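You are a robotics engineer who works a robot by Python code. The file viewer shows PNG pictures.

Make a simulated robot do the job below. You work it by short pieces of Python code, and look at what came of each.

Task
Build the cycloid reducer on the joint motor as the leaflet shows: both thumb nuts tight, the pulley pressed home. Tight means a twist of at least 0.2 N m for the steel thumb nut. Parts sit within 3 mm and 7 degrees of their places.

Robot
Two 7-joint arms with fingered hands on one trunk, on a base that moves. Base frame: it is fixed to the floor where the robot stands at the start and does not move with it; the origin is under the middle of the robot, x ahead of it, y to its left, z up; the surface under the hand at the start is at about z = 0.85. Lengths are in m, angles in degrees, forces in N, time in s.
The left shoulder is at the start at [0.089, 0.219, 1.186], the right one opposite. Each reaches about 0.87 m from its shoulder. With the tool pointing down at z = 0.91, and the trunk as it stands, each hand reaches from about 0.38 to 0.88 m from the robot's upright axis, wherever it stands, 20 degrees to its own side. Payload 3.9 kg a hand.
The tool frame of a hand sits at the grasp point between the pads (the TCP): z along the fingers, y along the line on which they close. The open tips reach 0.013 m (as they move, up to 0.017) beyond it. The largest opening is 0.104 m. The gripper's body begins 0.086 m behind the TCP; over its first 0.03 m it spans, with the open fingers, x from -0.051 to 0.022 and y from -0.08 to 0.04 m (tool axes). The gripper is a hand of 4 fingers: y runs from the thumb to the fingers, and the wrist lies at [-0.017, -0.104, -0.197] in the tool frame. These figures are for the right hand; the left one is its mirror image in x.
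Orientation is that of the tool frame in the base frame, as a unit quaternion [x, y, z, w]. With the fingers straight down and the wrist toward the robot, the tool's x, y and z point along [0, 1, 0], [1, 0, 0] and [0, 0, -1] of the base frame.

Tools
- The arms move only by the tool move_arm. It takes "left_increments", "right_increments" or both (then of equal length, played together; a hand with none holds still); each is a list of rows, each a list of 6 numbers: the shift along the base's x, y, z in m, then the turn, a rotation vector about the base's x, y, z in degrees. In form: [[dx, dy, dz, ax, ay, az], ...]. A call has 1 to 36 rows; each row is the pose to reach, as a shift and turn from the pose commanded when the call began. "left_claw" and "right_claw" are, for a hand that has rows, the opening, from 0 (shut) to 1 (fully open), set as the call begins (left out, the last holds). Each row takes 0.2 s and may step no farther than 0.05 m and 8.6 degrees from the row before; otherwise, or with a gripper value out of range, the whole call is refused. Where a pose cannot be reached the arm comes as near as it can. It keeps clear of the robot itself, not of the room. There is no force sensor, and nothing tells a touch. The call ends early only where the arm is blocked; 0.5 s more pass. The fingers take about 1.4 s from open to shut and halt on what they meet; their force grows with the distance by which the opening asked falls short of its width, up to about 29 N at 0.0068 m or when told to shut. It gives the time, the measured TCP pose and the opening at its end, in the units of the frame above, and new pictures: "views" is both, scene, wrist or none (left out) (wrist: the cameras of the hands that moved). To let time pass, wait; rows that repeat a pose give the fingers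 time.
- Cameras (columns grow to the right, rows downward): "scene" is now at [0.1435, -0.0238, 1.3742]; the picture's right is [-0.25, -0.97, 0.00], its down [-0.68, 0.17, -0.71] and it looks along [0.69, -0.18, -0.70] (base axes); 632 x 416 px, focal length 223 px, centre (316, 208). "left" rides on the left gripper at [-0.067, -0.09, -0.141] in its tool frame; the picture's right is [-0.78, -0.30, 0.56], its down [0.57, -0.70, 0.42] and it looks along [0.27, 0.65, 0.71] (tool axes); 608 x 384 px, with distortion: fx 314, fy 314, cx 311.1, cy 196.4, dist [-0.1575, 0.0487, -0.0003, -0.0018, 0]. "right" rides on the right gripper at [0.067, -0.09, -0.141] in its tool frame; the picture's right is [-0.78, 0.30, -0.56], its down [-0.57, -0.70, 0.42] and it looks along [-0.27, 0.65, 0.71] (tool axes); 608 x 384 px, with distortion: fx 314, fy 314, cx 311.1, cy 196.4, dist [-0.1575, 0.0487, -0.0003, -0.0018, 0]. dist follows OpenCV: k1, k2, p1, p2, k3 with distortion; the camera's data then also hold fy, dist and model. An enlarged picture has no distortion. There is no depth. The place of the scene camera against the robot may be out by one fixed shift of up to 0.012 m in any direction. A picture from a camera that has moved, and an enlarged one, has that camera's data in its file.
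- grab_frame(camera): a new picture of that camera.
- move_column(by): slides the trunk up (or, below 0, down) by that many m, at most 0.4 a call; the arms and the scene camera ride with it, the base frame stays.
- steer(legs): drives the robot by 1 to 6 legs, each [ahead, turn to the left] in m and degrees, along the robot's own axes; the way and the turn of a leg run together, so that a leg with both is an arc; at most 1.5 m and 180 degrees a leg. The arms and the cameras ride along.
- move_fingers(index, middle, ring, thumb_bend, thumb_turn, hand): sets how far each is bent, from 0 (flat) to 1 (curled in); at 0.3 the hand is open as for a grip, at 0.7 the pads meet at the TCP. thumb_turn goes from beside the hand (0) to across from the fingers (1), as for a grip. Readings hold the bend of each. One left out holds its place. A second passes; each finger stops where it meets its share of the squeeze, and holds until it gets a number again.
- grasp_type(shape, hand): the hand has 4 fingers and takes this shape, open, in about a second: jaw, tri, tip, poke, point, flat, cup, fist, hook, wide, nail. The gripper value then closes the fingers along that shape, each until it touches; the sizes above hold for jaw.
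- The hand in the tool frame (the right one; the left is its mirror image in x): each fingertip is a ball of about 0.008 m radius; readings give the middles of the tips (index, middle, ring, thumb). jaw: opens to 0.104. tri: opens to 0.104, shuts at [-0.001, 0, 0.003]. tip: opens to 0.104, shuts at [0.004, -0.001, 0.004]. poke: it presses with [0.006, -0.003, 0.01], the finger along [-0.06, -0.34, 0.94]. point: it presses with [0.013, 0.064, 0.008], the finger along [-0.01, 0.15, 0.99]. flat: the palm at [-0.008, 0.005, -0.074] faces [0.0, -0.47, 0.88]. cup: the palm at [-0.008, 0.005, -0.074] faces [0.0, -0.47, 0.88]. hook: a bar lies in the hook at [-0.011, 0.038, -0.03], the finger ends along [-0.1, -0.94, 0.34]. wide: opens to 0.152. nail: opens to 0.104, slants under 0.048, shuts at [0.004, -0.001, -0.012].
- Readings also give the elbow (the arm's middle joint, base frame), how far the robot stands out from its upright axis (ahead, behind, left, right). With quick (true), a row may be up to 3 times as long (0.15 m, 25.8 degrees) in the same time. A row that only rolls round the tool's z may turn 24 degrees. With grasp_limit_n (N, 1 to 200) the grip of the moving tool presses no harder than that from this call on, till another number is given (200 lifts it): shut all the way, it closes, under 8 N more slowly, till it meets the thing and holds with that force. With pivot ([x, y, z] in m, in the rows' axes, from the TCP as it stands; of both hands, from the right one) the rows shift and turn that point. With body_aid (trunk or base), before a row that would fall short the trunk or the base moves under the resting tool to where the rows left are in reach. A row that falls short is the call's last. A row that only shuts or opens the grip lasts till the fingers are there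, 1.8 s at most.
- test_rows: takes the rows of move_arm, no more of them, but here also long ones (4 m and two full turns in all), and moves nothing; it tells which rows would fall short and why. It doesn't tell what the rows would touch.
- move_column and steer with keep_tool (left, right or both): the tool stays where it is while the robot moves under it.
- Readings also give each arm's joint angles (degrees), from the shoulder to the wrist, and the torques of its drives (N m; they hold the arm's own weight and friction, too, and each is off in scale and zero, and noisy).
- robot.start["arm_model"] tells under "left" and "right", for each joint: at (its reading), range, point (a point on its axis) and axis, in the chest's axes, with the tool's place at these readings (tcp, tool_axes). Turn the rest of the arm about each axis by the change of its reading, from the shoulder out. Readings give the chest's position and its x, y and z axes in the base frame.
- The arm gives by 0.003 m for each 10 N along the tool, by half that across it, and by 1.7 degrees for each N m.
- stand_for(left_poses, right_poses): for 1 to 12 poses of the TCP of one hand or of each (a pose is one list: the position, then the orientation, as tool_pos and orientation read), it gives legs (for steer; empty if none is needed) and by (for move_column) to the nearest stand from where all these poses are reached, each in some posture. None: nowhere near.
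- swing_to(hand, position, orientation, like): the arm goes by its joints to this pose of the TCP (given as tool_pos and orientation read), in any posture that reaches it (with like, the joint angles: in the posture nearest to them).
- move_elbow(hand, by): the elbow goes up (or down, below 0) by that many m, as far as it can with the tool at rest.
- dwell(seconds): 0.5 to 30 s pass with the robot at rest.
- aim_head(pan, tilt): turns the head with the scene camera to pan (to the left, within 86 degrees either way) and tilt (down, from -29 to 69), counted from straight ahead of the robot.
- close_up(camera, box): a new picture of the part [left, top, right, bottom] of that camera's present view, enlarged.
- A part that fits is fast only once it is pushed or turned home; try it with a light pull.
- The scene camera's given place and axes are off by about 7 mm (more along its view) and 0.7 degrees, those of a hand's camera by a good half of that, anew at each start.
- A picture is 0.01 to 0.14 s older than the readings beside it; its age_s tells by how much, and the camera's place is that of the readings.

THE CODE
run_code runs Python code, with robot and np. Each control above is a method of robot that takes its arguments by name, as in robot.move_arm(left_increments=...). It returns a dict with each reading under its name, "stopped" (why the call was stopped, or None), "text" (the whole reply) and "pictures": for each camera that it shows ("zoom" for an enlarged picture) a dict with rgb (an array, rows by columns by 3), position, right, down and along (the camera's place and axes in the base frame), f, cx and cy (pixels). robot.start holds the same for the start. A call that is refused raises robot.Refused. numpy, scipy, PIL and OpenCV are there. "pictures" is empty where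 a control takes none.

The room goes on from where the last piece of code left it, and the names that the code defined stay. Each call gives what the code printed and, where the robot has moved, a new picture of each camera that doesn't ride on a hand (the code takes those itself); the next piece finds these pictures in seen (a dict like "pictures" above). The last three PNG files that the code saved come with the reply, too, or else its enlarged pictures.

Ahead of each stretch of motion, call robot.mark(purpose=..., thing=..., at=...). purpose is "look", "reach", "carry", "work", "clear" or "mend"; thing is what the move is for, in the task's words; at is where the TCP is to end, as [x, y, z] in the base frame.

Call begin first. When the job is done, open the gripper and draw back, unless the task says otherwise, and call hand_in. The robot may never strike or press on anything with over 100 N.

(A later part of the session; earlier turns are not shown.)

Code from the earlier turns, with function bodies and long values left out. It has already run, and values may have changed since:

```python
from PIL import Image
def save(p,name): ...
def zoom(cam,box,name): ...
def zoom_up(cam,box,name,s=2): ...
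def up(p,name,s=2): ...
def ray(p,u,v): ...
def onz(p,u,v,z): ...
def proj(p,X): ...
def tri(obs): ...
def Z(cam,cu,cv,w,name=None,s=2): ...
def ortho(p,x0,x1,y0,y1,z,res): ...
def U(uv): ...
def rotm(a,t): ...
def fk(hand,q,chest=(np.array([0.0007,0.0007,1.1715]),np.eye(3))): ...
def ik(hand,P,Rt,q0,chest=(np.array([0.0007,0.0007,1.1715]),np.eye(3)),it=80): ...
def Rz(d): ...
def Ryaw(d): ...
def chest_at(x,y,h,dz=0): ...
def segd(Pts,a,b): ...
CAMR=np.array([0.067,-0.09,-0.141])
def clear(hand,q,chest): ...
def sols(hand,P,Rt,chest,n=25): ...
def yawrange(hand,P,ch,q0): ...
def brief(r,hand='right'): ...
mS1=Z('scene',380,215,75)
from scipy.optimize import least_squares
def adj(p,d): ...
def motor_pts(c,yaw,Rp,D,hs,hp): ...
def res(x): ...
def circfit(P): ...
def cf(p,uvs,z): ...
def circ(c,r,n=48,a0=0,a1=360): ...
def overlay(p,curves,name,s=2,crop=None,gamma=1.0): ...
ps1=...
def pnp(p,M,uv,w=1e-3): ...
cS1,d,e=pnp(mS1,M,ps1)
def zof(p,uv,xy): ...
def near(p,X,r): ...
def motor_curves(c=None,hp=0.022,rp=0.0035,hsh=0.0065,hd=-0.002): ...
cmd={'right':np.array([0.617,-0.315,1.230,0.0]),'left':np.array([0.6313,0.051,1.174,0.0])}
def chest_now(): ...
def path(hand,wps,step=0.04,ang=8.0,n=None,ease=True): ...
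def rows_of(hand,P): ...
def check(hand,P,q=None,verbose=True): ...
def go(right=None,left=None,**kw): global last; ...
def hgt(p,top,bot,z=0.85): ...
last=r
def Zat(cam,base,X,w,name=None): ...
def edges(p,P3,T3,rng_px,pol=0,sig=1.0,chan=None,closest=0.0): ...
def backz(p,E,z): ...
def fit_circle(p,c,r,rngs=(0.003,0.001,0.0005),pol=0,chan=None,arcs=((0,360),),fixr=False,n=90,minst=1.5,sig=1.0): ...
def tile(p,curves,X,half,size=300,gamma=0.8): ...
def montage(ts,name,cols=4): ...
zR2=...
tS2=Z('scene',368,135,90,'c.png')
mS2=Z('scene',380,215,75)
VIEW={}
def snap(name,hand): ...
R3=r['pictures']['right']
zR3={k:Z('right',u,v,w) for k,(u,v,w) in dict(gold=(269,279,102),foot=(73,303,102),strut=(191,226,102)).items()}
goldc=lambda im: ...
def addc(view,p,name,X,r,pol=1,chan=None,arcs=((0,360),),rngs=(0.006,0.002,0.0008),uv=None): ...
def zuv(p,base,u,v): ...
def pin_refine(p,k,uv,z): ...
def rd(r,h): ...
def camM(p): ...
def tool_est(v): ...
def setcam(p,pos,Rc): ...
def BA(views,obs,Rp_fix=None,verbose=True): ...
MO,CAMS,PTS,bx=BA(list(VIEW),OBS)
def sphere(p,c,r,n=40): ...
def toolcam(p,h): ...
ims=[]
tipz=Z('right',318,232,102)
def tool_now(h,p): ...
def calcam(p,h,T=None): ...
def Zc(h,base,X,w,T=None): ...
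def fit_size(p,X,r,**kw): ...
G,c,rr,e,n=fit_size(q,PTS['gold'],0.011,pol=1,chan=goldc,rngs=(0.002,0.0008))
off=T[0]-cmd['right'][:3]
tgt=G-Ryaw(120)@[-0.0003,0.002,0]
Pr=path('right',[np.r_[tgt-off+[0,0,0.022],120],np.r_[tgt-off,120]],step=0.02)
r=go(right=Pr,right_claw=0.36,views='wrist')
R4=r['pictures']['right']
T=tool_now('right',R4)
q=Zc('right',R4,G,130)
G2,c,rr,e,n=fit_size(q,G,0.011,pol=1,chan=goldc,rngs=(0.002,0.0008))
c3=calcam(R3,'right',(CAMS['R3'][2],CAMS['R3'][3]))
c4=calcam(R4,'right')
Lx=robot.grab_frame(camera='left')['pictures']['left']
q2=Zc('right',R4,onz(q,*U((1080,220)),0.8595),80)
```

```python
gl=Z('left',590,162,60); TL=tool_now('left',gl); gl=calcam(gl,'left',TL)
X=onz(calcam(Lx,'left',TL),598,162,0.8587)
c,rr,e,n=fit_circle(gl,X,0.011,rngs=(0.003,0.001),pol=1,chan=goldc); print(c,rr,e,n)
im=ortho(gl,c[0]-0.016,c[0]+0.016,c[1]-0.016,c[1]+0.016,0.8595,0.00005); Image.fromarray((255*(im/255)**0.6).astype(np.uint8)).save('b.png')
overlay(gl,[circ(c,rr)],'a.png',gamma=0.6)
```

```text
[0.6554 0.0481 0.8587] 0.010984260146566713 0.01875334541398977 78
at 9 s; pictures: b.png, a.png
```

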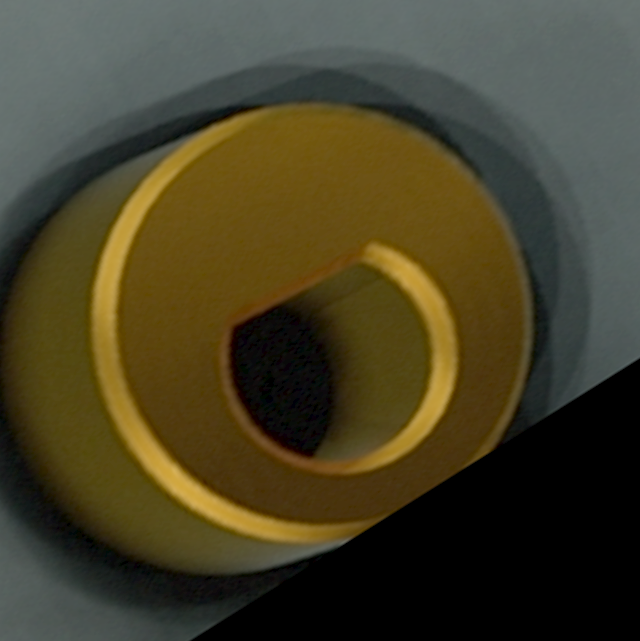

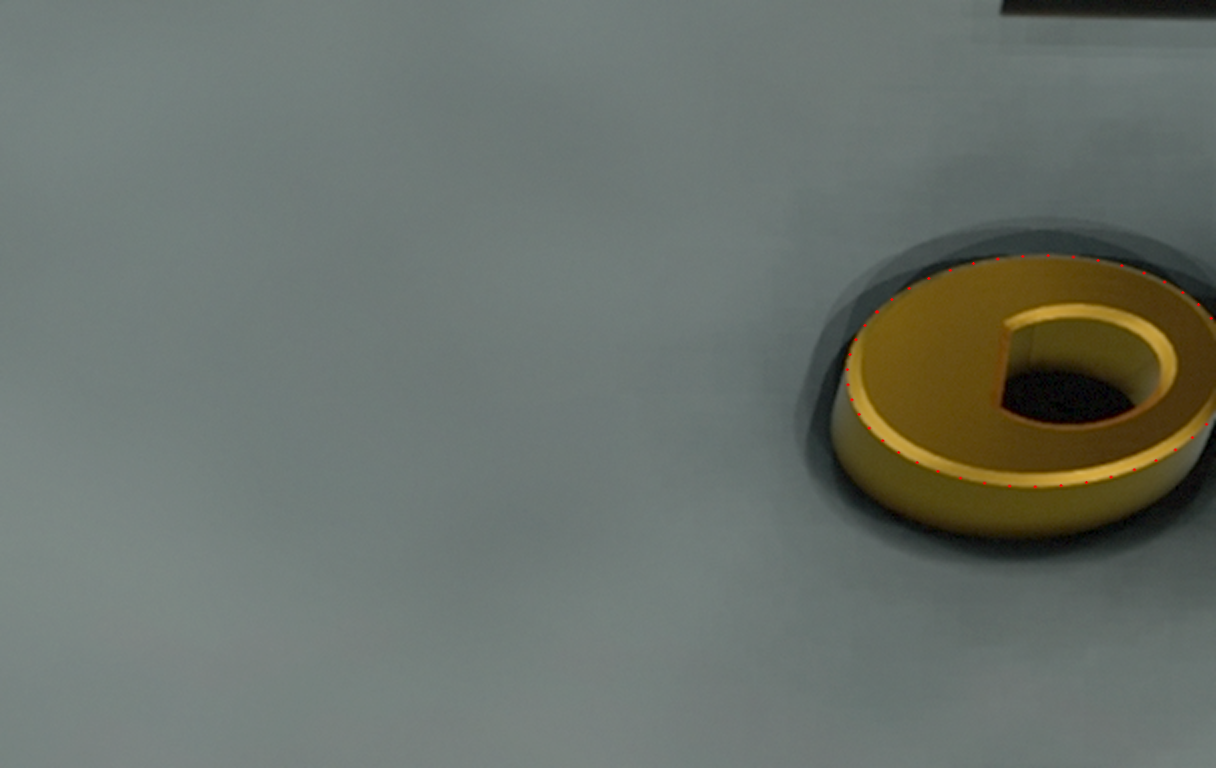

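```python
cc={k:setcam(VIEW[k]['pic'],CAMS[k][0],CAMS[k][1]) for k in CAMS}
print(tri([(cc['L0'],545,121),(cc['R0'],45,133),(cc['R2'],*U((299,38)))]))
lf=np.array([[0.409+(0.556-0.409)*s,y,0.85+(1.122-0.85)*s] for s in np.linspace(0,1,40) for y in np.linspace(-0.117,0.305,44)])
for yw in (80,90,100,110,120):
    P=path('right',[[0.648,0.005,0.89,(120+yw)/2],[0.655,0.045,0.89,yw],[0.655,0.045,0.863,yw]],step=0.02); print(yw,end=' '); check('right',P)
print(clear('right',last['right_joint angles'],chest_now()))
Z('scene',335,178,90,'a.png');
```

```text
(array([ 0.5527, -0.1162,  1.1134]), [0.4, 0.3, 0.3])
80 right 8 rows; min clearance {'fore': 0.052, 'upper': 0.205, 'hand': 0.106, 'cam': 0.062} end q [ 48.  30. -49.  96.  69. -67. -21.] elbow [ 0.4097 -0.3128  1.0211]
90 right 7 rows; min clearance {'fore': 0.058, 'upper': 0.201, 'hand': 0.123, 'cam': 0.074} end q [ 50.  28. -48.  91.  77. -70. -34.] elbow [ 0.4183 -0.3029  1.0282]
100 right 7 rows; min clearance {'fore': 0.062, 'upper': 0.187, 'hand': 0.14, 'cam': 0.087} end q [ 53.  26. -47.  86.  83. -75. -46.] elbow [ 0.4273 -0.2898  1.0358]
110 right 7 rows; min clearance {'fore': 0.062, 'upper': 0.171, 'hand': 0.154, 'cam': 0.102} end q [ 56.  24. -47.  80.  87. -80. -57.] elbow [ 0.4364 -0.2741  1.0446]
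120 right 7 rows; min clearance {'fore': 0.057, 'upper': 0.154, 'hand': 0.16, 'cam': 0.113} end q [ 59.  21. -47.  73.  91. -85. -68.] elbow [ 0.445  -0.2561  1.0548]
{'fore': np.float64(0.08579537921302983), 'upper': np.float64(0.1972390443396082), 'hand': np.float64(0.16438787459413362), 'cam': np.float64(0.11891733376954831)}
at 9 s; pictures: a.png
```

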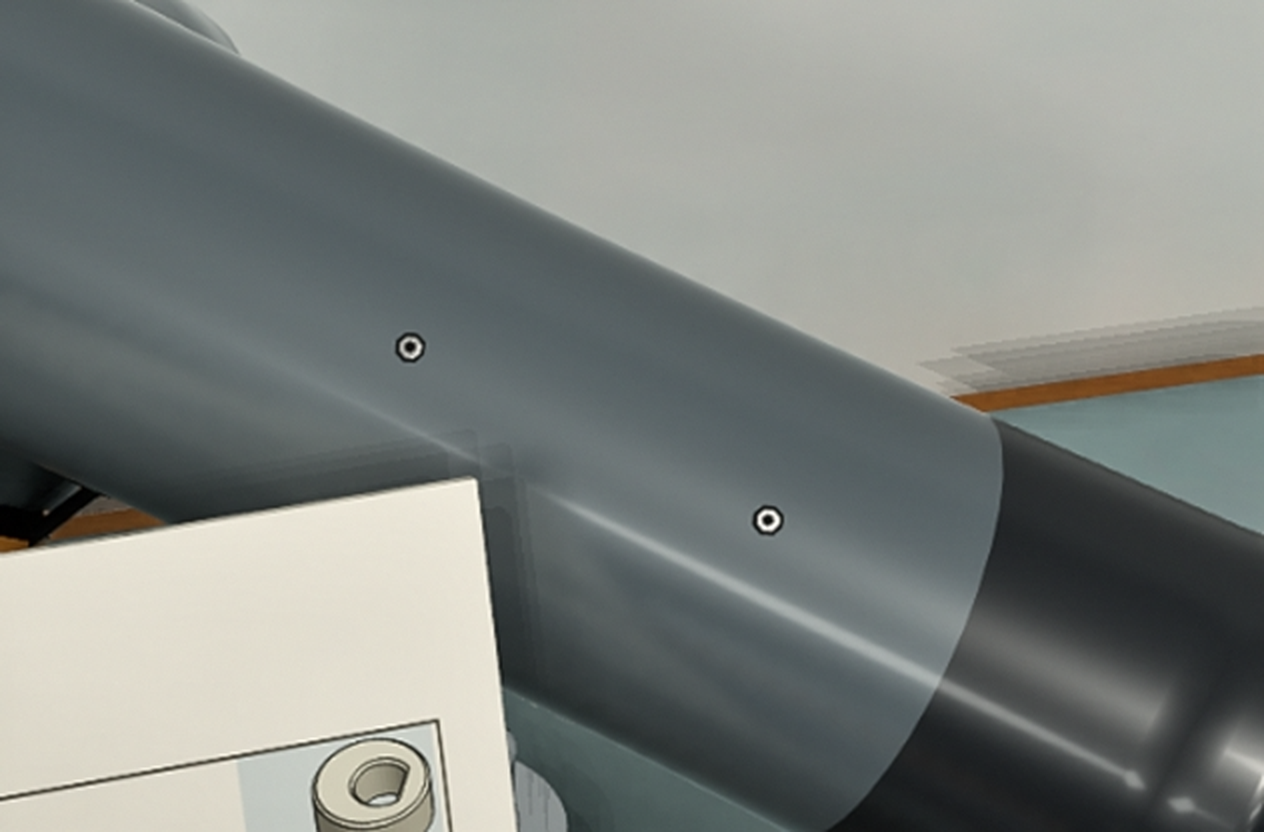

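```python
def fore_axis(hand,q,ch):
    p,R,pts,axs=fk(hand,q,ch); a=axs[4]*np.sign((pts[5]-pts[4])@axs[4]); e=pts[4]+a*((pts[5]-pts[4])@a)
    return pts[4]-0.11*a,e,p,R,pts,axs
def clear(hand,q,chest):
    a,e,p,R,pts,axs=fore_axis(hand,q,chest); w=pts[5]
    cam=p+R@(CAMR*[1 if hand=='right' else -1,1,1])
    return dict(fore=segd(lf,a,e),wrist=segd(lf,e,w),upper=segd(lf,pts[1],pts[3]),hand=segd(lf,w,p+R@[-0.01,0,-0.07]),cam=np.linalg.norm(lf-cam,axis=1).min(),low=min(a[2],pts[3][2]))
a,e,p,R,pts,axs=fore_axis('right',last['right_joint angles'],chest_now()); print(a,e,pts[5],clear('right',last['right_joint angles'],chest_now()))
sz=Z('scene',360,190,200); sz=adj(sz,d)
overlay(sz,[sphere(sz,a+(e-a)*s,0.04) for s in (0,0.3,0.6,1)]+[(sphere(sz,pts[5],0.04),1),(lf[-44:],2)],'a.png')
for yw in (80,90,100,110,120):
    P=path('right',[[0.648,0.005,0.89,(120+yw)/2],[0.655,0.045,0.89,yw],[0.655,0.045,0.863,yw]],step=0.02); print(yw,end=' '); check('right',P)
```

```text
[ 0.4524 -0.3142  1.0329] [ 0.6684 -0.0582  1.1011] [ 0.7116 -0.0855  1.0669] {'fore': np.float64(0.06185360177251812), 'wrist': np.float64(0.11431812569326356), 'upper': np.float64(0.1972390443396082), 'hand': np.float64(0.16438787459413362), 'cam': np.float64(0.11891733376954831), 'low': np.float64(1.0328885142851523)}
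80 right 8 rows; min clearance {'fore': 0.021, 'wrist': 0.052, 'upper': 0.205, 'hand': 0.106, 'cam': 0.062, 'low': 1.005} end q [ 48.  30. -49.  96.  69. -67. -21.] elbow [ 0.4097 -0.3128  1.0211]
90 right 7 rows; min clearance {'fore': 0.03, 'wrist': 0.068, 'upper': 0.201, 'hand': 0.123, 'cam': 0.074, 'low': 1.012} end q [ 50.  28. -48.  91.  77. -70. -34.] elbow [ 0.4183 -0.3029  1.0282]
100 right 7 rows; min clearance {'fore': 0.038, 'wrist': 0.086, 'upper': 0.187, 'hand': 0.14, 'cam': 0.087, 'low': 1.019} end q [ 53.  26. -47.  86.  83. -75. -46.] elbow [ 0.4273 -0.2898  1.0358]
110 right 7 rows; min clearance {'fore': 0.043, 'wrist': 0.104, 'upper': 0.171, 'hand': 0.154, 'cam': 0.102, 'low': 1.028} end q [ 56.  24. -47.  80.  87. -80. -57.] elbow [ 0.4364 -0.2741  1.0446]
120 right 7 rows; min clearance {'fore': 0.044, 'wrist': 0.113, 'upper': 0.154, 'hand': 0.16, 'cam': 0.113, 'low': 1.036} end q [ 59.  21. -47.  73.  91. -85. -68.] elbow [ 0.445  -0.2561  1.0548]
at 9 s; pictures: a.png
```

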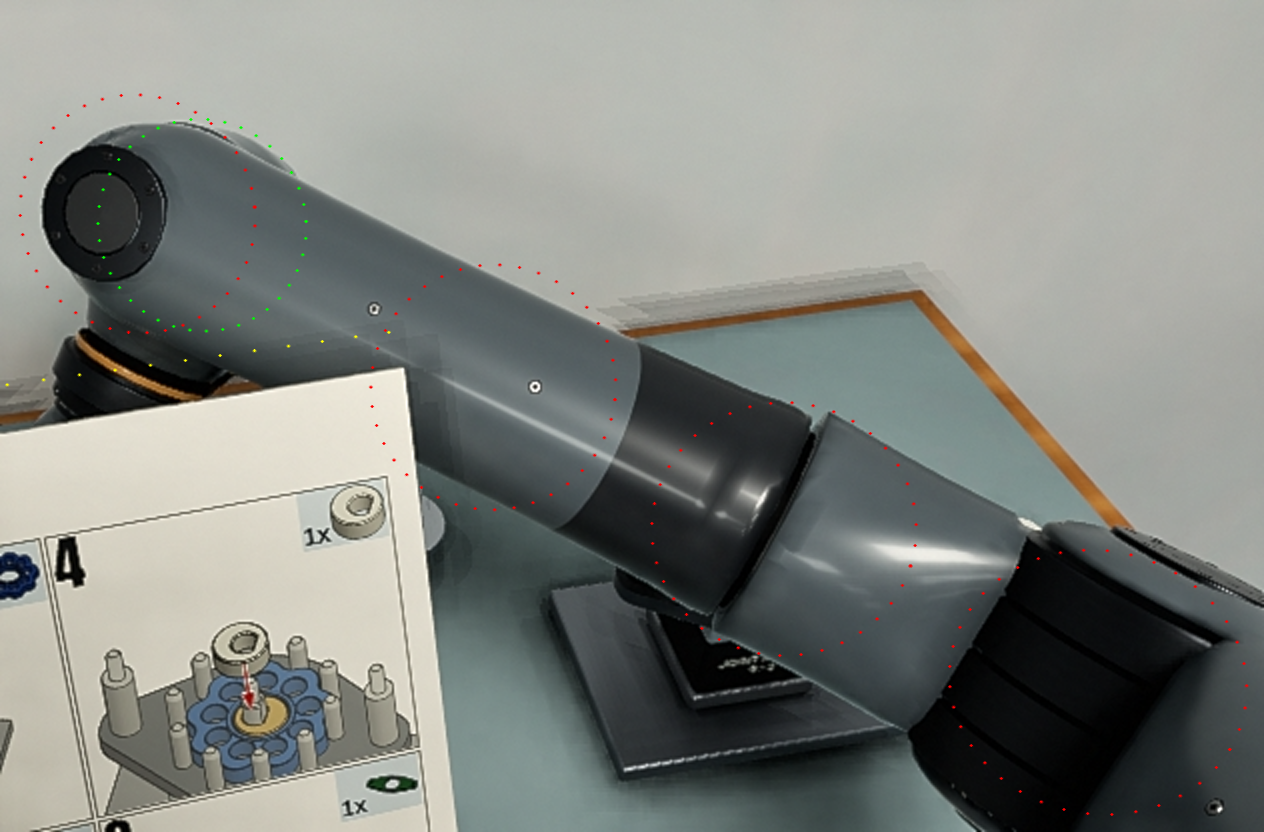

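```python
lf=np.array([[0.412+(0.555-0.412)*s,y,0.85+(1.116-0.85)*s] for s in np.linspace(0,1,40) for y in np.linspace(-0.118,0.305,44)])
def swivel(hand,q,dz,ch):
    q=np.array(q,float); p0,R0_,pts,axs=fk(hand,q,ch); z0=pts[3][2]
    for k in range(60):
        p,R,pts,axs=fk(hand,q,ch); J=np.vstack([np.cross(axs,p-pts).T,axs.T]); nv=np.linalg.svd(J)[2][-1]
        g=(fk(hand,q+nv*0.1,ch)[2][3][2]-pts[3][2])/0.1; e=z0+dz-pts[3][2]
        if abs(e)<5e-4: break
        q,_=ik(hand,p0,R0_,q+nv*np.clip(e/g,-3,3),ch)
    return q
ch=chest_now()
for yw in (105,120,135):
    P=path('right',[[0.648,0.005,0.89,(120+yw)/2],[0.655,0.045,0.89,yw],[0.655,0.045,0.863,yw]],step=0.02); q=check('right',P,verbose=False)
    for dz in (-0.08,-0.05,0,0.05,0.1):
        q2=swivel('right',q,dz,ch); c=clear('right',q2,ch); print(yw,dz,np.round(q2),round(c['fore'],3),round(c['low'],3),fk('right',q2,ch)[2][3])
for dzc in (-0.1,-0.05,0.05,0.1):
    ch2=(ch[0]+[0,0,dzc],ch[1]); q2,e=ik('right',np.array([0.655,0.045,0.87]),Ryaw(120),last['right_joint angles'],ch2); c=clear('right',q2,ch2); print('trunk',dzc,np.round(q2),round(c['fore'],3),round(c['low'],3))
```

```text
105 -0.08 [  41.   -7.  -11.   78.   44. -104.  -65.] 0.003 0.943 [ 0.3754 -0.1572  0.9699]
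105 -0.05 [ 45.  12. -30.  81.  67. -91. -55.] 0.029 0.967 [ 0.4045 -0.2338  0.9904]
105 0 [ 54.  25. -47.  83.  85. -77. -52.] 0.043 1.024 [ 0.4319 -0.2823  1.04  ]
105 0.05 [ 64.  32. -61.  83.  99. -67. -52.] 0.043 1.08 [ 0.45   -0.3005  1.09  ]
105 0.1 [ 74.  36. -75.  83. 112. -58. -55.] 0.04 1.136 [ 0.4629 -0.3015  1.14  ]
120 -0.08 [  47.   -7.   -9.   69.   46. -109.  -78.] 0.001 0.965 [ 0.3947 -0.1471  0.9928]
120 -0.05 [  50.    6.  -26.   71.   68. -100.  -71.] 0.024 0.98 [ 0.4161 -0.2041  1.0049]
120 0 [ 59.  21. -47.  73.  91. -85. -68.] 0.044 1.038 [ 0.445  -0.2561  1.0548]
120 0.05 [ 69.  28. -63.  73. 107. -75. -70.] 0.045 1.096 [ 0.4621 -0.2715  1.1048]
120 0.1 [ 79.  30. -79.  72. 123. -66. -74.] 0.045 1.153 [ 0.4732 -0.2677  1.1548]
135 -0.08 [  54.   -6.  -12.   59.   51. -113.  -91.] 0.001 0.992 [ 0.4148 -0.1432  1.0196]
135 -0.05 [  55.   -1.  -20.   60.   61. -110.  -88.] 0.004 0.996 [ 0.4231 -0.1649  1.0228]
135 0 [ 64.  16. -49.  62.  94. -93. -83.] 0.037 1.056 [ 0.4556 -0.2246  1.0723]
135 0.05 [ 74.  22. -67.  62. 114. -83. -86.] 0.036 1.115 [ 0.4714 -0.2356  1.1223]
135 0.1 [ 86.  23. -86.  59. 133. -75. -93.] 0.045 1.172 [ 0.4792 -0.2234  1.1719]
trunk -0.1 [ 66.  24. -42.  79.  96. -93. -59.] 0.063 0.981
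trunk -0.05 [ 62.  23. -44.  77.  94. -89. -63.] 0.054 1.01
trunk 0.05 [ 57.  19. -49.  68.  89. -83. -72.] 0.031 1.074
trunk 0.1 [ 55.  15. -51.  61.  88. -79. -78.] 0.017 1.112
at 9 s; pictures: none, as the robot has not moved
```

```python
def best(hand,P,Rt,ch,q0):
    q,e=ik(hand,np.array(P),Rt,q0,ch)
    if e>1e-3: return None
    out=[]
    for dz in (-0.05,0,0.05,0.1,0.15):
        q2=swivel(hand,q,dz,ch) if dz else q; p,R,_,_=fk(hand,q2,ch)
        if np.linalg.norm(p-P)>1e-3: continue
        c=clear(hand,q2,ch); out.append((round(min(c['fore'],c['wrist'],c['hand'],c['cam']+0.005,c['upper']-0.02),3),dz,round(q2[3])))
    return out[[o[1] for o in out].index(0)][0],max(out)
qR=[55,37,-59,92,55,-55,18]; qL=[46,50,-30,90,60,-70,10]
for bx_ in (0.099,0.15):
  for dzc in (-0.15,-0.1,0,0.1,0.2,0.3):
    ch2=chest_at(bx_,0,0,dzc)
    print(bx_,dzc,'cover R0',best('right',[0.811,0.029,0.868],Ryaw(0),ch2,qR),'R17',best('right',[0.811,0.029,0.868],Ryaw(17),ch2,qR),'R90',best('right',[0.811,0.029,0.868],Ryaw(90),ch2,qR),'L0',best('left',[0.811,0.029,0.868],Ryaw(0),ch2,qL))
print('wall', [onz(cc['R2'],*U(uv),0.85) for uv in ((608,25),(693,760))])
```

```text
0.099 -0.15 cover R0 (np.float64(0.066), (np.float64(0.066), 0, 73)) R17 (np.float64(0.075), (np.float64(0.075), 0, 75)) R90 None L0 (np.float64(-0.017), (np.float64(0.003), 0.15, 85))
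0.099 -0.1 cover R0 (np.float64(0.057), (np.float64(0.057), 0, 72)) R17 (np.float64(0.066), (np.float64(0.066), 0, 75)) R90 None L0 (np.float64(0.003), (np.float64(0.003), 0.05, 81))
0.099 0 cover R0 (np.float64(0.031), (np.float64(0.033), 0.05, 68)) R17 (np.float64(0.044), (np.float64(0.045), 0.05, 71)) R90 None L0 (np.float64(0.003), (np.float64(0.009), 0.15, 78))
0.099 0.1 cover R0 (np.float64(0.004), (np.float64(0.042), 0.15, 58)) R17 (np.float64(0.013), (np.float64(0.049), 0.15, 59)) R90 None L0 (np.float64(0.003), (np.float64(0.036), 0.15, 66))
0.099 0.2 cover R0 None R17 None R90 None L0 (np.float64(0.003), (np.float64(0.037), 0.15, 40))
0.099 0.3 cover R0 None R17 None R90 None L0 None
0.15 -0.15 cover R0 (np.float64(0.099), (np.float64(0.099), 0, 88)) R17 (np.float64(0.103), (np.float64(0.106), -0.05, 88)) R90 (np.float64(0.111), (np.float64(0.117), 0.05, 59)) L0 (np.float64(-0.017), (np.float64(0.012), 0.15, 99))
0.15 -0.1 cover R0 (np.float64(0.089), (np.float64(0.089), 0, 88)) R17 (np.float64(0.094), (np.float64(0.094), 0, 90)) R90 (np.float64(0.114), (np.float64(0.114), 0, 61)) L0 (np.float64(-0.015), (np.float64(0.012), 0.1, 97))
0.15 0 cover R0 (np.float64(0.064), (np.float64(0.065), 0.05, 84)) R17 (np.float64(0.073), (np.float64(0.075), 0.05, 86)) R90 (np.float64(0.097), (np.float64(0.102), 0.05, 52)) L0 (np.float64(0.002), (np.float64(0.015), 0.15, 92))
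0.15 0.1 cover R0 (np.float64(0.032), (np.float64(0.058), 0.15, 75)) R17 (np.float64(0.046), (np.float64(0.067), 0.15, 76)) R90 (np.float64(0.052), (np.float64(0.054), 0.15, 21)) L0 (np.float64(0.002), (np.float64(0.043), 0.15, 81))
0.15 0.2 cover R0 (np.float64(0.002), (np.float64(0.068), 0.15, 54)) R17 (np.float64(0.007), (np.float64(0.082), 0.15, 53)) R90 None L0 (np.float64(0.002), (np.float64(0.068), 0.15, 62))
0.15 0.3 cover R0 None R17 None R90 None L0 None
wall [array([0.9012, 0.544 , 0.85  ]), array([ 0.8789, -0.3423,  0.85  ])]
at 9 s; pictures: none, as the robot has not moved
```

```python
robot.mark(purpose='mend',thing='gold cam (it lies 5 cm farther left now)',at=[0.656,0.046,0.865])
Pr=path('right',[[0.645,-0.002,0.895,118]],step=0.02); check('right',Pr)
r=go(right=Pr,right_claw=0.42)
r=robot.move_column(by=-0.11,keep_tool='both'); last=r; brief(r); brief(r,'left')
print(clear('right',last['right_joint angles'],chest_now()),clear('left',last['left_joint angles'],chest_now()))
Pr=path('right',[[0.656,0.042,0.893,115]],step=0.02); check('right',Pr)
```

```text
right 2 rows; min clearance {'fore': 0.052, 'wrist': 0.109, 'upper': 0.2, 'hand': 0.151, 'cam': 0.102, 'low': 1.037} end q [ 55.  30. -43.  85.  93. -88. -63.] elbow [ 0.4336 -0.3043  1.0554]
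right t 10.2 cmd [  0.645  -0.002   0.895 118.   ] read-cmd mm [1.4 1.4 0.2] fk-cmd [0.5 0.3 0.9] rot [0.06 0.25 0.13] grip 0.043 chest [0.0989, 0.0007, 1.1726]
   q [55.4, 29.7, -43.2, 84.4, 93.3, -88.4, -63.1] tau [15.26, 3.68, 7.29, 4.46, 0.18, 0.18, 0.08]
t 12.4 stopped None
  right tool_pos [0.6458, -0.0015, 0.8951]
  right orientation [-0.243, 0.97, 0.001, -0.002]
  right grip_width 0.043
  right shape tri
  right bend [0.53, 0.53, 0.95, 0.53, 1.0]
  right fingertips [[0.0088, 0.0308, 0.0039], [-0.0103, 0.03, 0.0033], [-0.0306, -0.0069, -0.0542], [-0.0002, -0.03, 0.0021]]
  right joint angles [63.9, 32.4, -37.9, 87.0, 100.4, -95.4, -55.1]
  right joint torques [15.7, 3.68, 7.36, 3.41, 0.0, 0.48, -0.02]
  right elbow [0.4543, -0.3055, 0.9937]
  chest [0.0987, 0.0001, 1.0628] base [0.0949, -0.0002, 0.2]
t 12.4 stopped None
  left tool_pos [0.6579, 0.3715, 1.2107]
  left orientation [0.792, 0.611, -0.001, 0.003]
  left grip_width 0.1038
  left shape jaw
  left bend [0.3, 0.3, 0.3, 0.3, 0.98]
  left fingertips [[-0.012, 0.0582, 0.0034], [0.0112, 0.0596, 0.0048], [0.0346, 0.0598, -0.001], [0.0, -0.0603, 0.0009]]
  left joint angles [73.9, 77.3, -17.6, 88.6, 87.1, -104.1, 13.6]
  left joint torques [13.59, 8.56, 7.04, 1.7, -0.7, 1.06, -0.1]
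  left elbow [0.3424, 0.4593, 1.1353]
  chest [0.0987, 0.0001, 1.0628] base [0.0949, -0.0002, 0.2]
{'fore': np.float64(0.06580131380152243), 'wrist': np.float64(0.10539493530980418), 'upper': np.float64(0.1885936583069431), 'hand': np.float64(0.15126086263102173), 'cam': np.float64(0.10243156795083842), 'low': np.float64(0.981175807097475)} {'fore': np.float64(0.22043015696220128), 'wrist': np.float64(0.28867863199210725), 'upper': np.float64(0.2425317618178775), 'hand': np.float64(0.2015795912060003), 'cam': np.float64(0.23759592586290307), 'low': np.float64(1.1356226850129254)}
right 4 rows; min clearance {'fore': 0.059, 'wrist': 0.105, 'upper': 0.157, 'hand': 0.153, 'cam': 0.104, 'low': 0.981} end q [ 67.  27. -41.  82.  97. -92. -53.] elbow [ 0.4622 -0.2734  0.997 ]
at 12 s; pictures: scene
```

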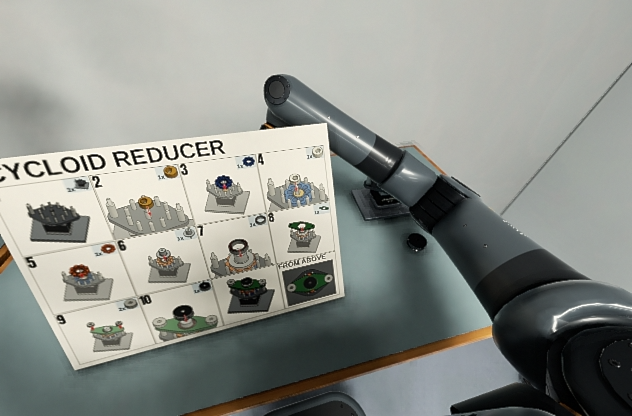

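```python
mot=np.array([[0.6167+dx,-0.302+dy,0.975] for dx,dy in ((0.003,0.053),(-0.003,-0.053),(0.03,0),(-0.03,0),(0,0))])
_clear=clear
def clear(hand,q,chest):
    c=_clear(hand,q,chest); a,e,p,R,pts,axs=fore_axis(hand,q,chest); c['motor']=segd(mot,a,e); return c
check('right',Pr)
r=go(right=Pr,views='wrist'); R5=r['pictures']['right']; snap('R5','right'); VIEW['R5']['pic']=R5
G=np.array([0.6554,0.0481,0.8587])
T=tool_now('right',R5); q=Zc('right',R5,G,110)
G2,c,rr,e,n=fit_size(q,G,0.011,pol=1,chan=goldc,rngs=(0.004,0.002,0.0008)); print(T[0],G2,c,rr,e,n,'in tool',T[1].T@(G2-T[0]))
overlay(q,[circ(G2,0.011)],'a.png',gamma=0.6)
```

```text
right 4 rows; min clearance {'fore': 0.059, 'wrist': 0.105, 'upper': 0.157, 'hand': 0.153, 'cam': 0.104, 'low': 0.981, 'motor': 0.089} end q [ 67.  27. -41.  82.  97. -92. -53.] elbow [ 0.4622 -0.2734  0.997 ]
right t 13.6 cmd [  0.656   0.042   0.893 115.   ] read-cmd mm [ 1.9  0.2 -0.8] fk-cmd [ 1.5 -1.7 -0.1] rot [-0.36  0.04  0.29] grip 0.043 chest [0.0985, 0.0003, 1.0628]
   q [67.4, 26.5, -40.3, 81.0, 97.0, -92.3, -52.9] tau [16.61, 3.35, 7.42, 3.84, -0.06, 0.45, -0.03]
[0.6578 0.0426 0.8915] [0.6545 0.0497 0.8587] [0.6545 0.0497 0.8587] 0.011002556091452089 0.043793920775373786 90 in tool [-0.0002  0.008   0.0327]
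at 14 s; pictures: scene, a.png
```

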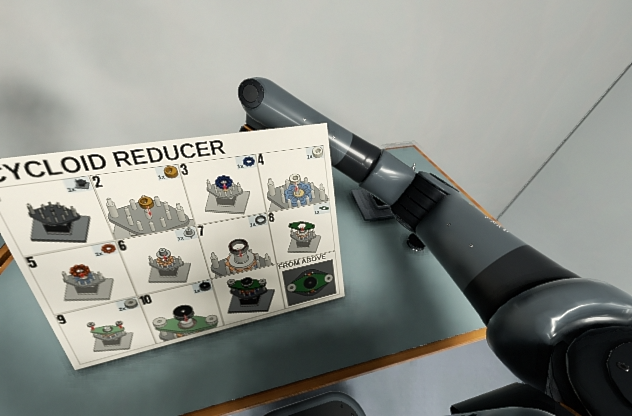

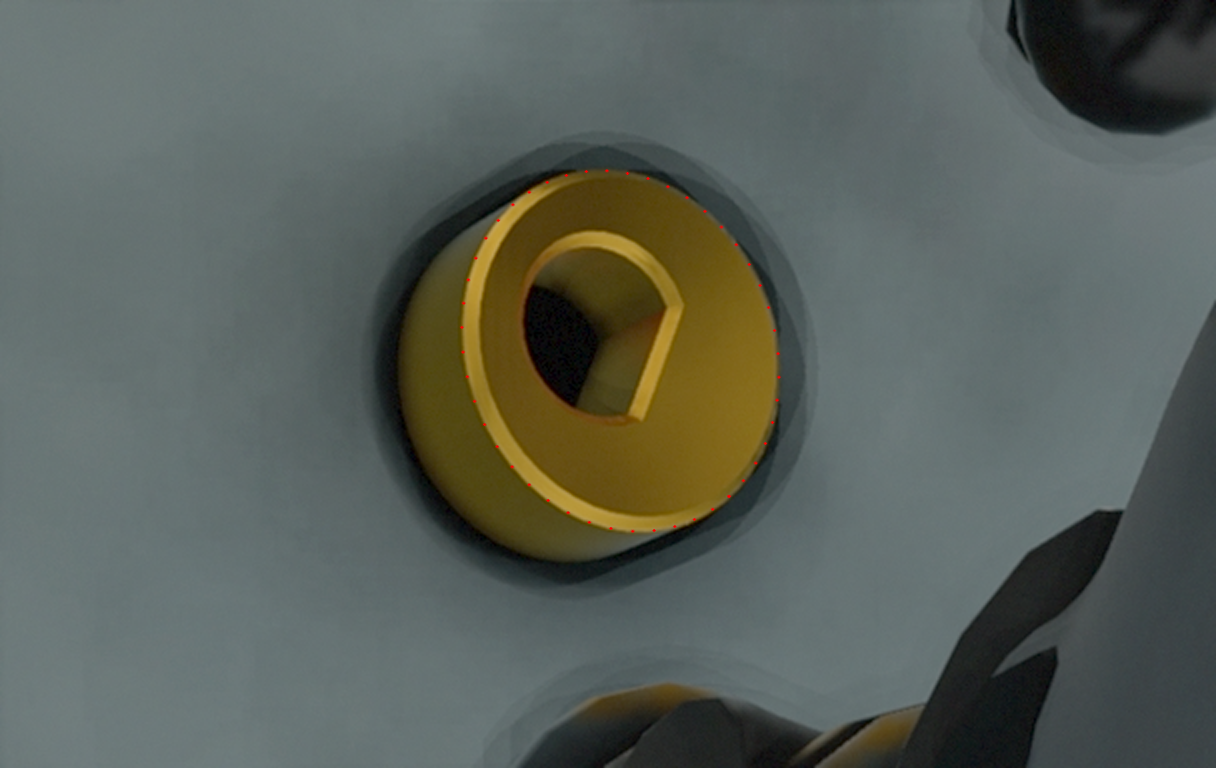

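```python
def Dshape(c,ang,r,fl,n=30):
    a0=np.degrees(np.arccos(fl/r)); A=circ(c,r,n,ang+a0,ang+360-a0); return np.vstack([A,np.linspace(A[-1],A[0],10)])
def cam_curves(C,ang,sign=1,h=0.0095,c=0.0008,Rm=np.eye(3)):
    """C: middle of the outer circle at the chamfer's lower edge; ang: way the flat faces"""
    e=np.array([np.cos(np.radians(ang)),np.sin(np.radians(ang)),0]); H=-sign*0.002*e; up_=np.array([0,0,1.])
    cs=[(circ([0,0,0],0.011),0),(circ(up_*c,0.011-c),1),(circ(-up_*(h-2*c),0.011),2),(Dshape(H,ang,0.00525,0.00375),3),(Dshape(H+up_*c,ang,0.00525+c,0.00375+c),4),(Dshape(H-up_*(h-2*c),ang,0.00525,0.00375),2)]
    return [(C+x@Rm.T,k) for x,k in cs]
overlay(q,cam_curves(G2,27.3),'a.png',gamma=0.6)
def place_err(T,X,want):  # shift of the hand that brings X to 'want' in the tool frame
    return X-(T[0]+T[1]@np.array(want))
dv=place_err(T,G2,[-0.0003,0.002,0.0065]); print(dv)
tgt=cmd['right'][:3]+dv
Pr=path('right',[np.r_[tgt+[0,0,0.014],115],np.r_[tgt,115]],step=0.012)
r=go(right=Pr,right_claw=0.35,views='wrist'); print(r['right_fingertips']); R6=r['pictures']['right']; snap('R6','right'); VIEW['R6']['pic']=R6
T=tool_now('right',R6); q=Zc('right',R6,G2,130)
G3,c,rr,e,n=fit_size(q,G2,0.011,pol=1,chan=goldc,rngs=(0.002,0.0008)); print(T[0],G3,c,rr,e,n,'in tool',T[1].T@(G3-T[0]))
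overlay(q,[circ(G3,0.011)],'b.png',gamma=0.6)
```

```text
[-0.0027  0.0052 -0.0262]
right t 14.6 cmd [  0.6533   0.0472   0.8668 115.    ] read-cmd mm [-0.6  1.5 -1.5] fk-cmd [-0.3 -0.4  0.3] rot [-0.25  0.06  0.29] grip 0.036 chest [0.0985, 0.0002, 1.0628]
   q [65.1, 25.7, -41.8, 81.8, 95.2, -90.1, -53.6] tau [16.05, 3.03, 7.33, 4.36, -0.04, 0.48, -0.01]
[[0.0098, 0.025, 0.0039], [-0.0114, 0.0258, 0.0037], [-0.0306, -0.0069, -0.0542], [0.0003, -0.026, 0.0037]]
[0.6537 0.0487 0.8653] [0.6548 0.0496 0.859 ] [0.6548 0.0498 0.8587] 0.011022742044590165 0.024170768738825642 87 in tool [-0.0013  0.0004  0.0063]
at 15 s; pictures: scene, a.png, b.png
```

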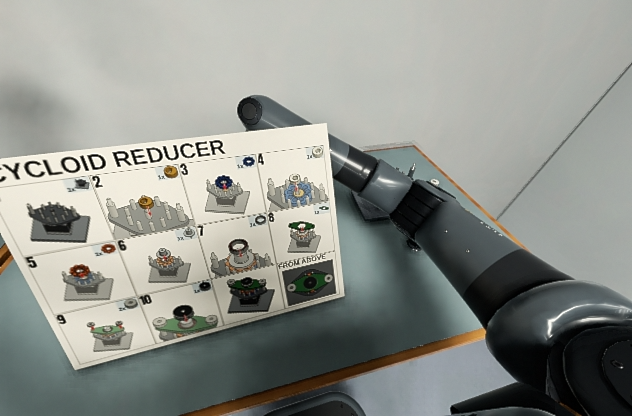

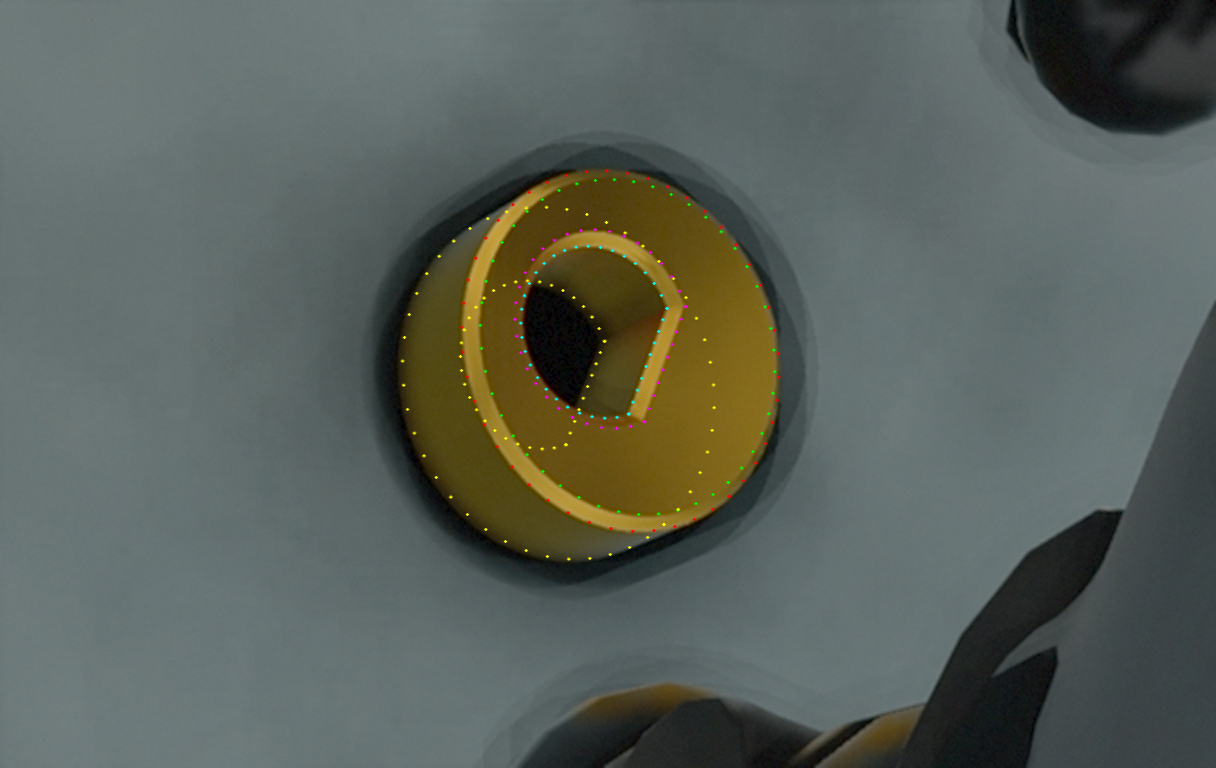

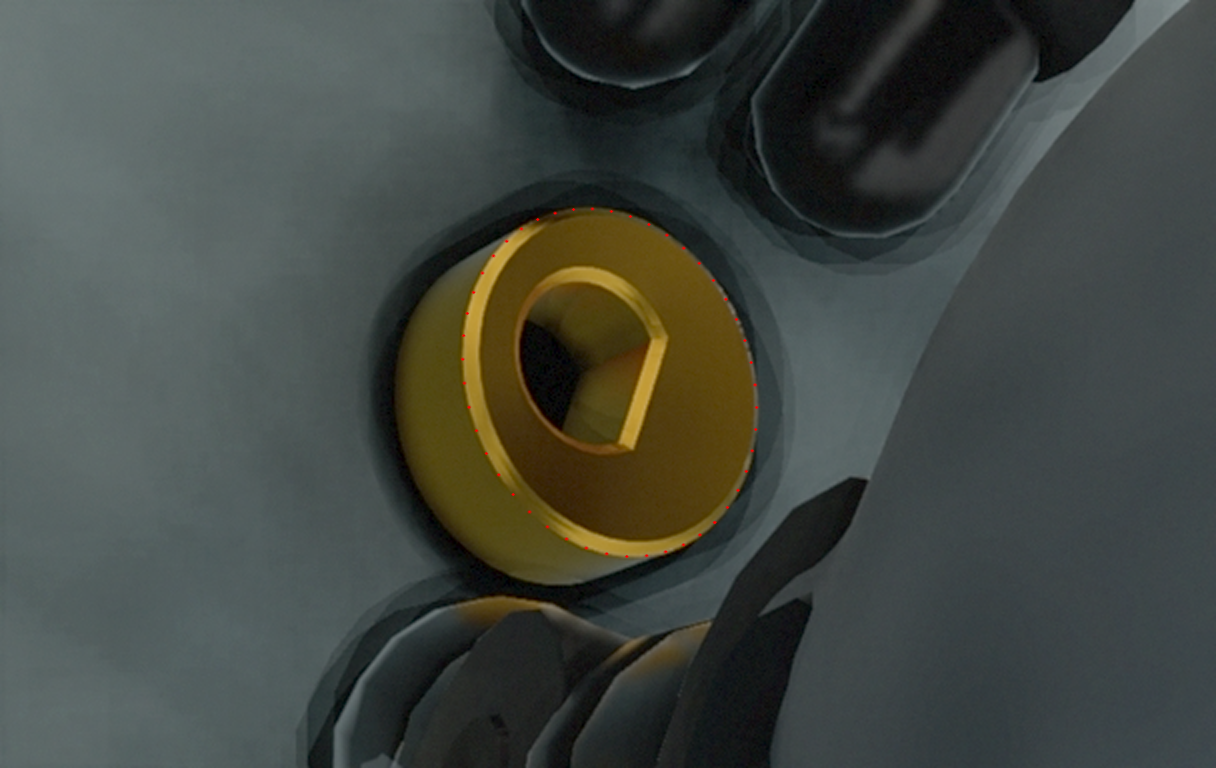

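```python
dv=place_err(T,G3,[-0.0003,0.0015,0.0048]); print(dv)
r=go(right=[np.r_[cmd['right'][:3]+dv,115]])
r=go(right=[cmd['right'].copy()],right_claw=0.0,grasp_limit_n=10,views='wrist'); print(r['right_fingertips'],r['right_bend']); R7=r['pictures']['right']
T=tool_now('right',R7); q=Zc('right',R7,G3,130)
G4,c,rr,e,n=fit_size(q,G3,0.011,pol=1,chan=goldc,rngs=(0.002,0.0008)); print(T[0],G4,c,rr,e,n,'in tool',T[1].T@(G4-T[0]))
overlay(q,cam_curves(G4,27.3),'a.png',gamma=0.6)
```

```text
[ 0.0014 -0.0006 -0.0015]
right t 15.3 cmd [  0.6547   0.0467   0.8653 115.    ] read-cmd mm [-0.1 -0.2 -0.9] fk-cmd [-0.6 -1.   0.3] rot [-0.11 -0.02  0.18] grip 0.0363 chest [0.0985, 0.0001, 1.0628]
   q [65.0, 25.7, -41.8, 81.6, 95.1, -90.1, -53.9] tau [16.27, 3.18, 7.31, 3.81, -0.02, 0.44, -0.03]
right t 16.8 cmd [  0.6547   0.0467   0.8653 115.    ] read-cmd mm [ 0.2  0.  -0.9] fk-cmd [-0.1 -1.3  0. ] rot [-0.11 -0.02  0.18] grip 0.0153 chest [0.0986, 0.0001, 1.0628]
   q [65.0, 25.7, -41.8, 81.5, 95.1, -90.1, -53.9] tau [16.11, 3.63, 7.12, 4.3, 0.09, 0.29, 0.09]
[[0.0083, 0.0143, 0.0042], [-0.0116, 0.0136, 0.0038], [-0.0304, -0.0076, -0.0558], [-0.0008, -0.0156, 0.0014]] [0.65, 0.66, 0.96, 0.63, 1.0]
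[0.6553 0.0469 0.8641] [0.6552 0.0471 0.8597] [0.6553 0.0476 0.859 ] 0.01105174425637166 0.03441718108223527 41 in tool [0.     0.0003 0.0044]
at 17 s; pictures: scene, a.png
```

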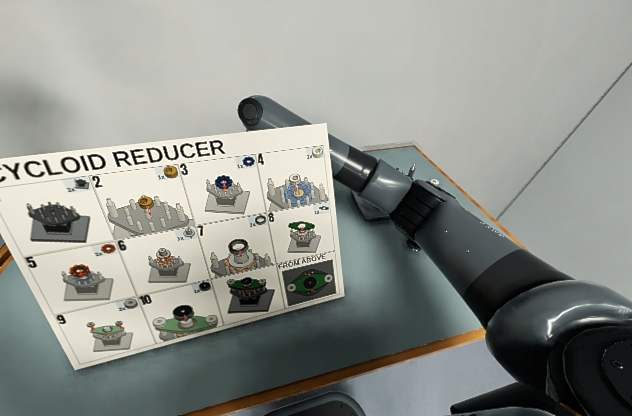

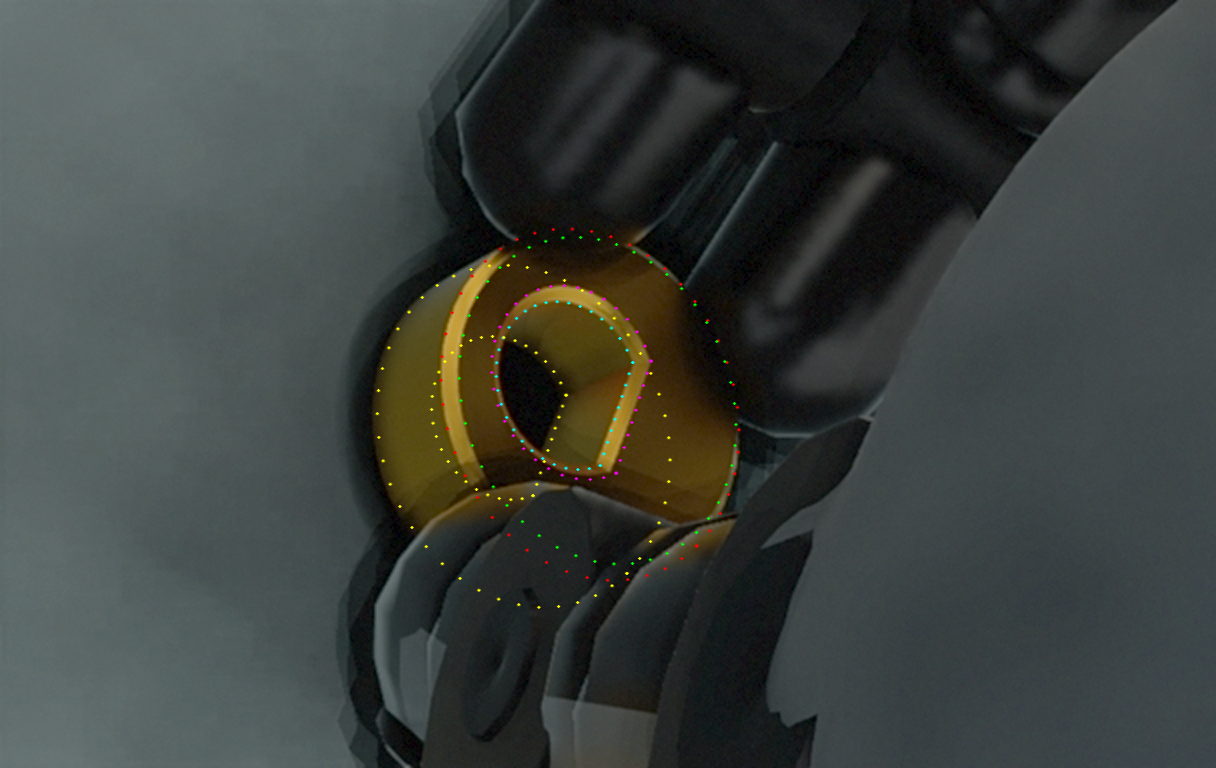

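```python
robot.mark(purpose='carry',thing='gold cam',at=[0.617,-0.303,0.94])
Pr=path('right',[[0.655,0.044,0.880,115]],step=0.008)
r=go(right=Pr,views='wrist'); R8=r['pictures']['right']; T8=tool_now('right',R8); X=T8[0]+T8[1]@[0,0.0003,0.0044]
q=Zc('right',R8,X,130); overlay(q,cam_curves(X,27.3),'a.png',gamma=0.6); print(r['right_fingertips'])
Pr=path('right',[[0.662,-0.05,0.90,110],[0.655,-0.17,0.97,85],[0.617,-0.302,1.0,45]]); check('right',Pr)
```

```text
right t 18.1 cmd [  0.655   0.044   0.88  115.   ] read-cmd mm [ 1.1  0.2 -0.6] fk-cmd [ 0.5 -0.2  1.1] rot [-0.11 -0.02  0.18] grip 0.0 chest [0.0985, 0.0001, 1.0628]
   q [66.2, 26.0, -40.8, 81.5, 95.9, -91.3, -53.1] tau [16.28, 4.0, 7.39, 4.07, 0.0, 0.37, 0.07]
[[0.0065, 0.0095, 0.0033], [-0.0111, 0.006, 0.0036], [-0.0299, -0.0069, -0.0539], [-0.0002, -0.0102, 0.0025]]
right 13 rows; min clearance {'fore': 0.067, 'wrist': 0.11, 'upper': 0.169, 'hand': 0.138, 'cam': 0.109, 'low': 0.977, 'motor': 0.082} end q [ 25.  82.   2. 117. 101. -79.  -7.] elbow [ 0.2561 -0.5014  1.0475]
at 18 s; pictures: scene, a.png
```

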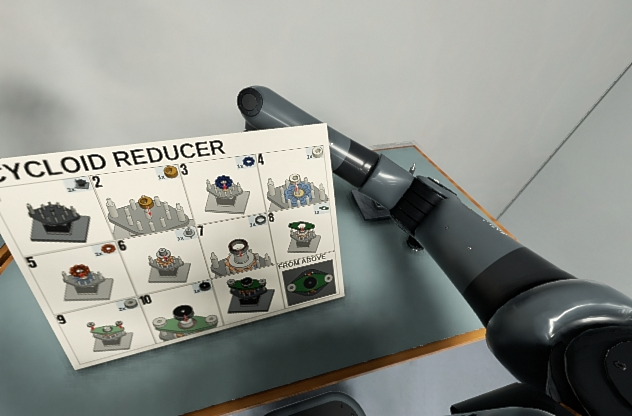

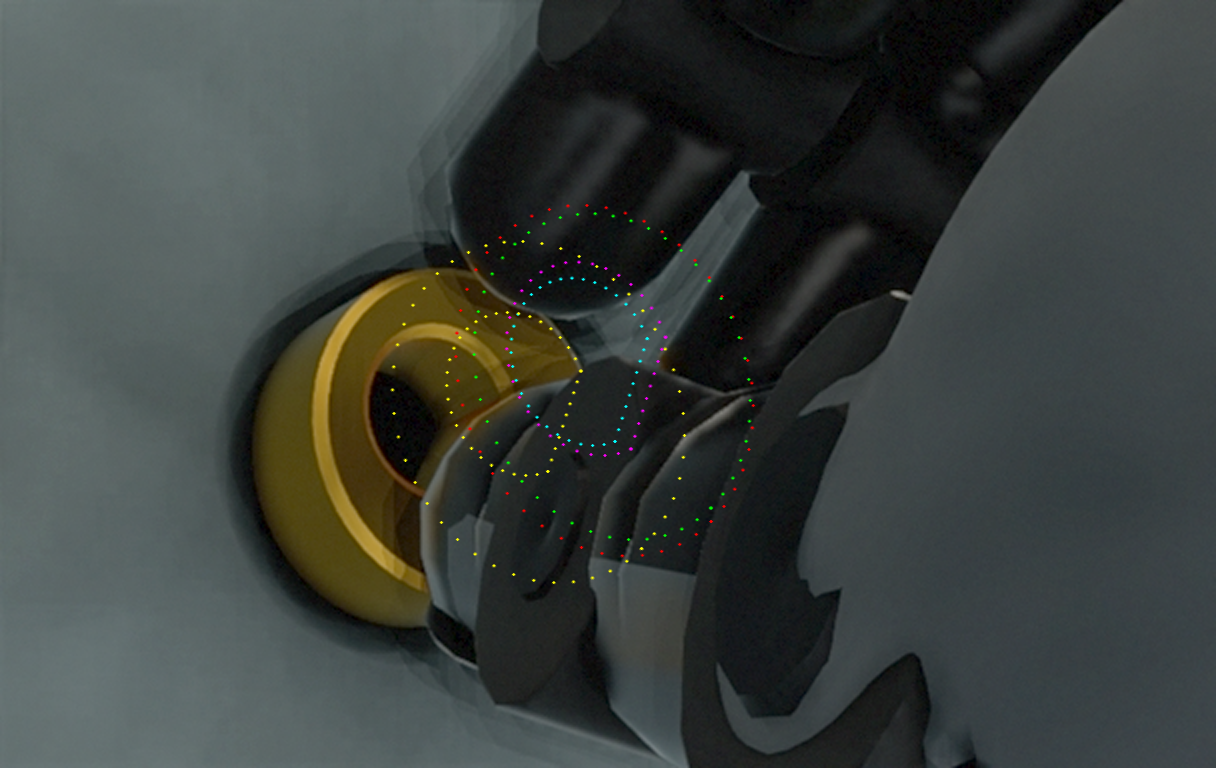

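```python
mc=bx[12:15].copy(); myaw=bx[15]; RP,DS,HS,HP=0.032,0.053,0.021,0.0095
M=motor_pts(mc,myaw,*bx[16:20])
def pnp_auto(p,M,ks=range(11),prior=(0.01,1.0),first=None,ret=False,rngs=(0.0012,0.0006,0.0004)):
    q=p if first is None else first; ks=list(ks)
    for it in range(2):
        uv=[];ok=[]
        for k in ks:
            r0={10:0.0017,11:0.0025,12:0.0025}.get(k,0.0021)
            u,v=proj(q,M[k])[0]
            if not(8<u<p['rgb'].shape[1]-8 and 8<v<p['rgb'].shape[0]-8): continue
            c,rr,e,n=fit_circle(q,M[k],r0,rngs=rngs if it==0 else rngs[-2:],pol=1,n=40,sig=0.7,fixr=True)
            if n>=20: uv.append(proj(q,c)[0]); ok.append(k)
        uv=np.array(uv)
        s=least_squares(lambda d:np.r_[((proj(adj(p,d),M[ok])-uv)/0.4).ravel(),d[:3]/prior[0],d[3:]/np.radians(prior[1])],np.zeros(6),x_scale='jac',loss='soft_l1')
        q=adj(p,s.x)
    e=np.linalg.norm(proj(q,M[ok])-uv,axis=1)
    return (q,s.x,ok,np.round(e,1)) if ret else q
q0,d0,e=pnp(mS1,M,ps1); print(d0,e)
first=adj(mS2,d0)
q,dd,ok,e=pnp_auto(mS2,M,first=first,ret=True,rngs=(0.003,0.001,0.0005),prior=(0.008,0.6)); print(dd,ok,e)
qt=setcam(tS2,q['position'],camM(q)); F=np.array(VIEW['R2']['r']['right_fingertips']); t2,Rt2=CAMS['R2'][2:]
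overlay(qt,[(sphere(qt,t2+Rt2@F[k],0.008),k%3) for k in range(4)],'a.png',gamma=0.6)
overlay(q,[circ(X,0.002,12) for X in M],'b.png')
print(R8['position'],T8)
q=Zc('right',R8,[0.655,0.047,0.8587],130)
G5,c,rr,e,n=fit_size(q,onz(q,*U((455,420)),0.8587),0.011,pol=1,chan=goldc,rngs=(0.002,0.0008)); print(G5,c,rr,e,n)
overlay(q,cam_curves(c,27.3),'c.png',gamma=0.6)
```

```text
[-0.0025  0.0022 -0.0143 -0.0129 -0.0037 -0.0006] 0.47434241746697436
[ 0.0004  0.0019 -0.0045 -0.0067  0.0099 -0.0016] [0, 3, 4, 5, 6, 7, 8, 9, 10] [0.1 0.3 0.1 0.3 0.2 0.1 0.1 0.1 0.3]
[ 0.6331 -0.0626  1.021 ] (array([0.6561, 0.0456, 0.8795]), array([[-0.9047, -0.426 ,  0.0013],
       [-0.426 ,  0.9047, -0.0034],
       [ 0.0003, -0.0037, -1.    ]]))
[0.6476 0.0249 0.8724] [0.6491 0.0326 0.8587] 0.012013070950919698 0.2896356581724739 5
at 18 s; pictures: a.png, b.png, c.png
```

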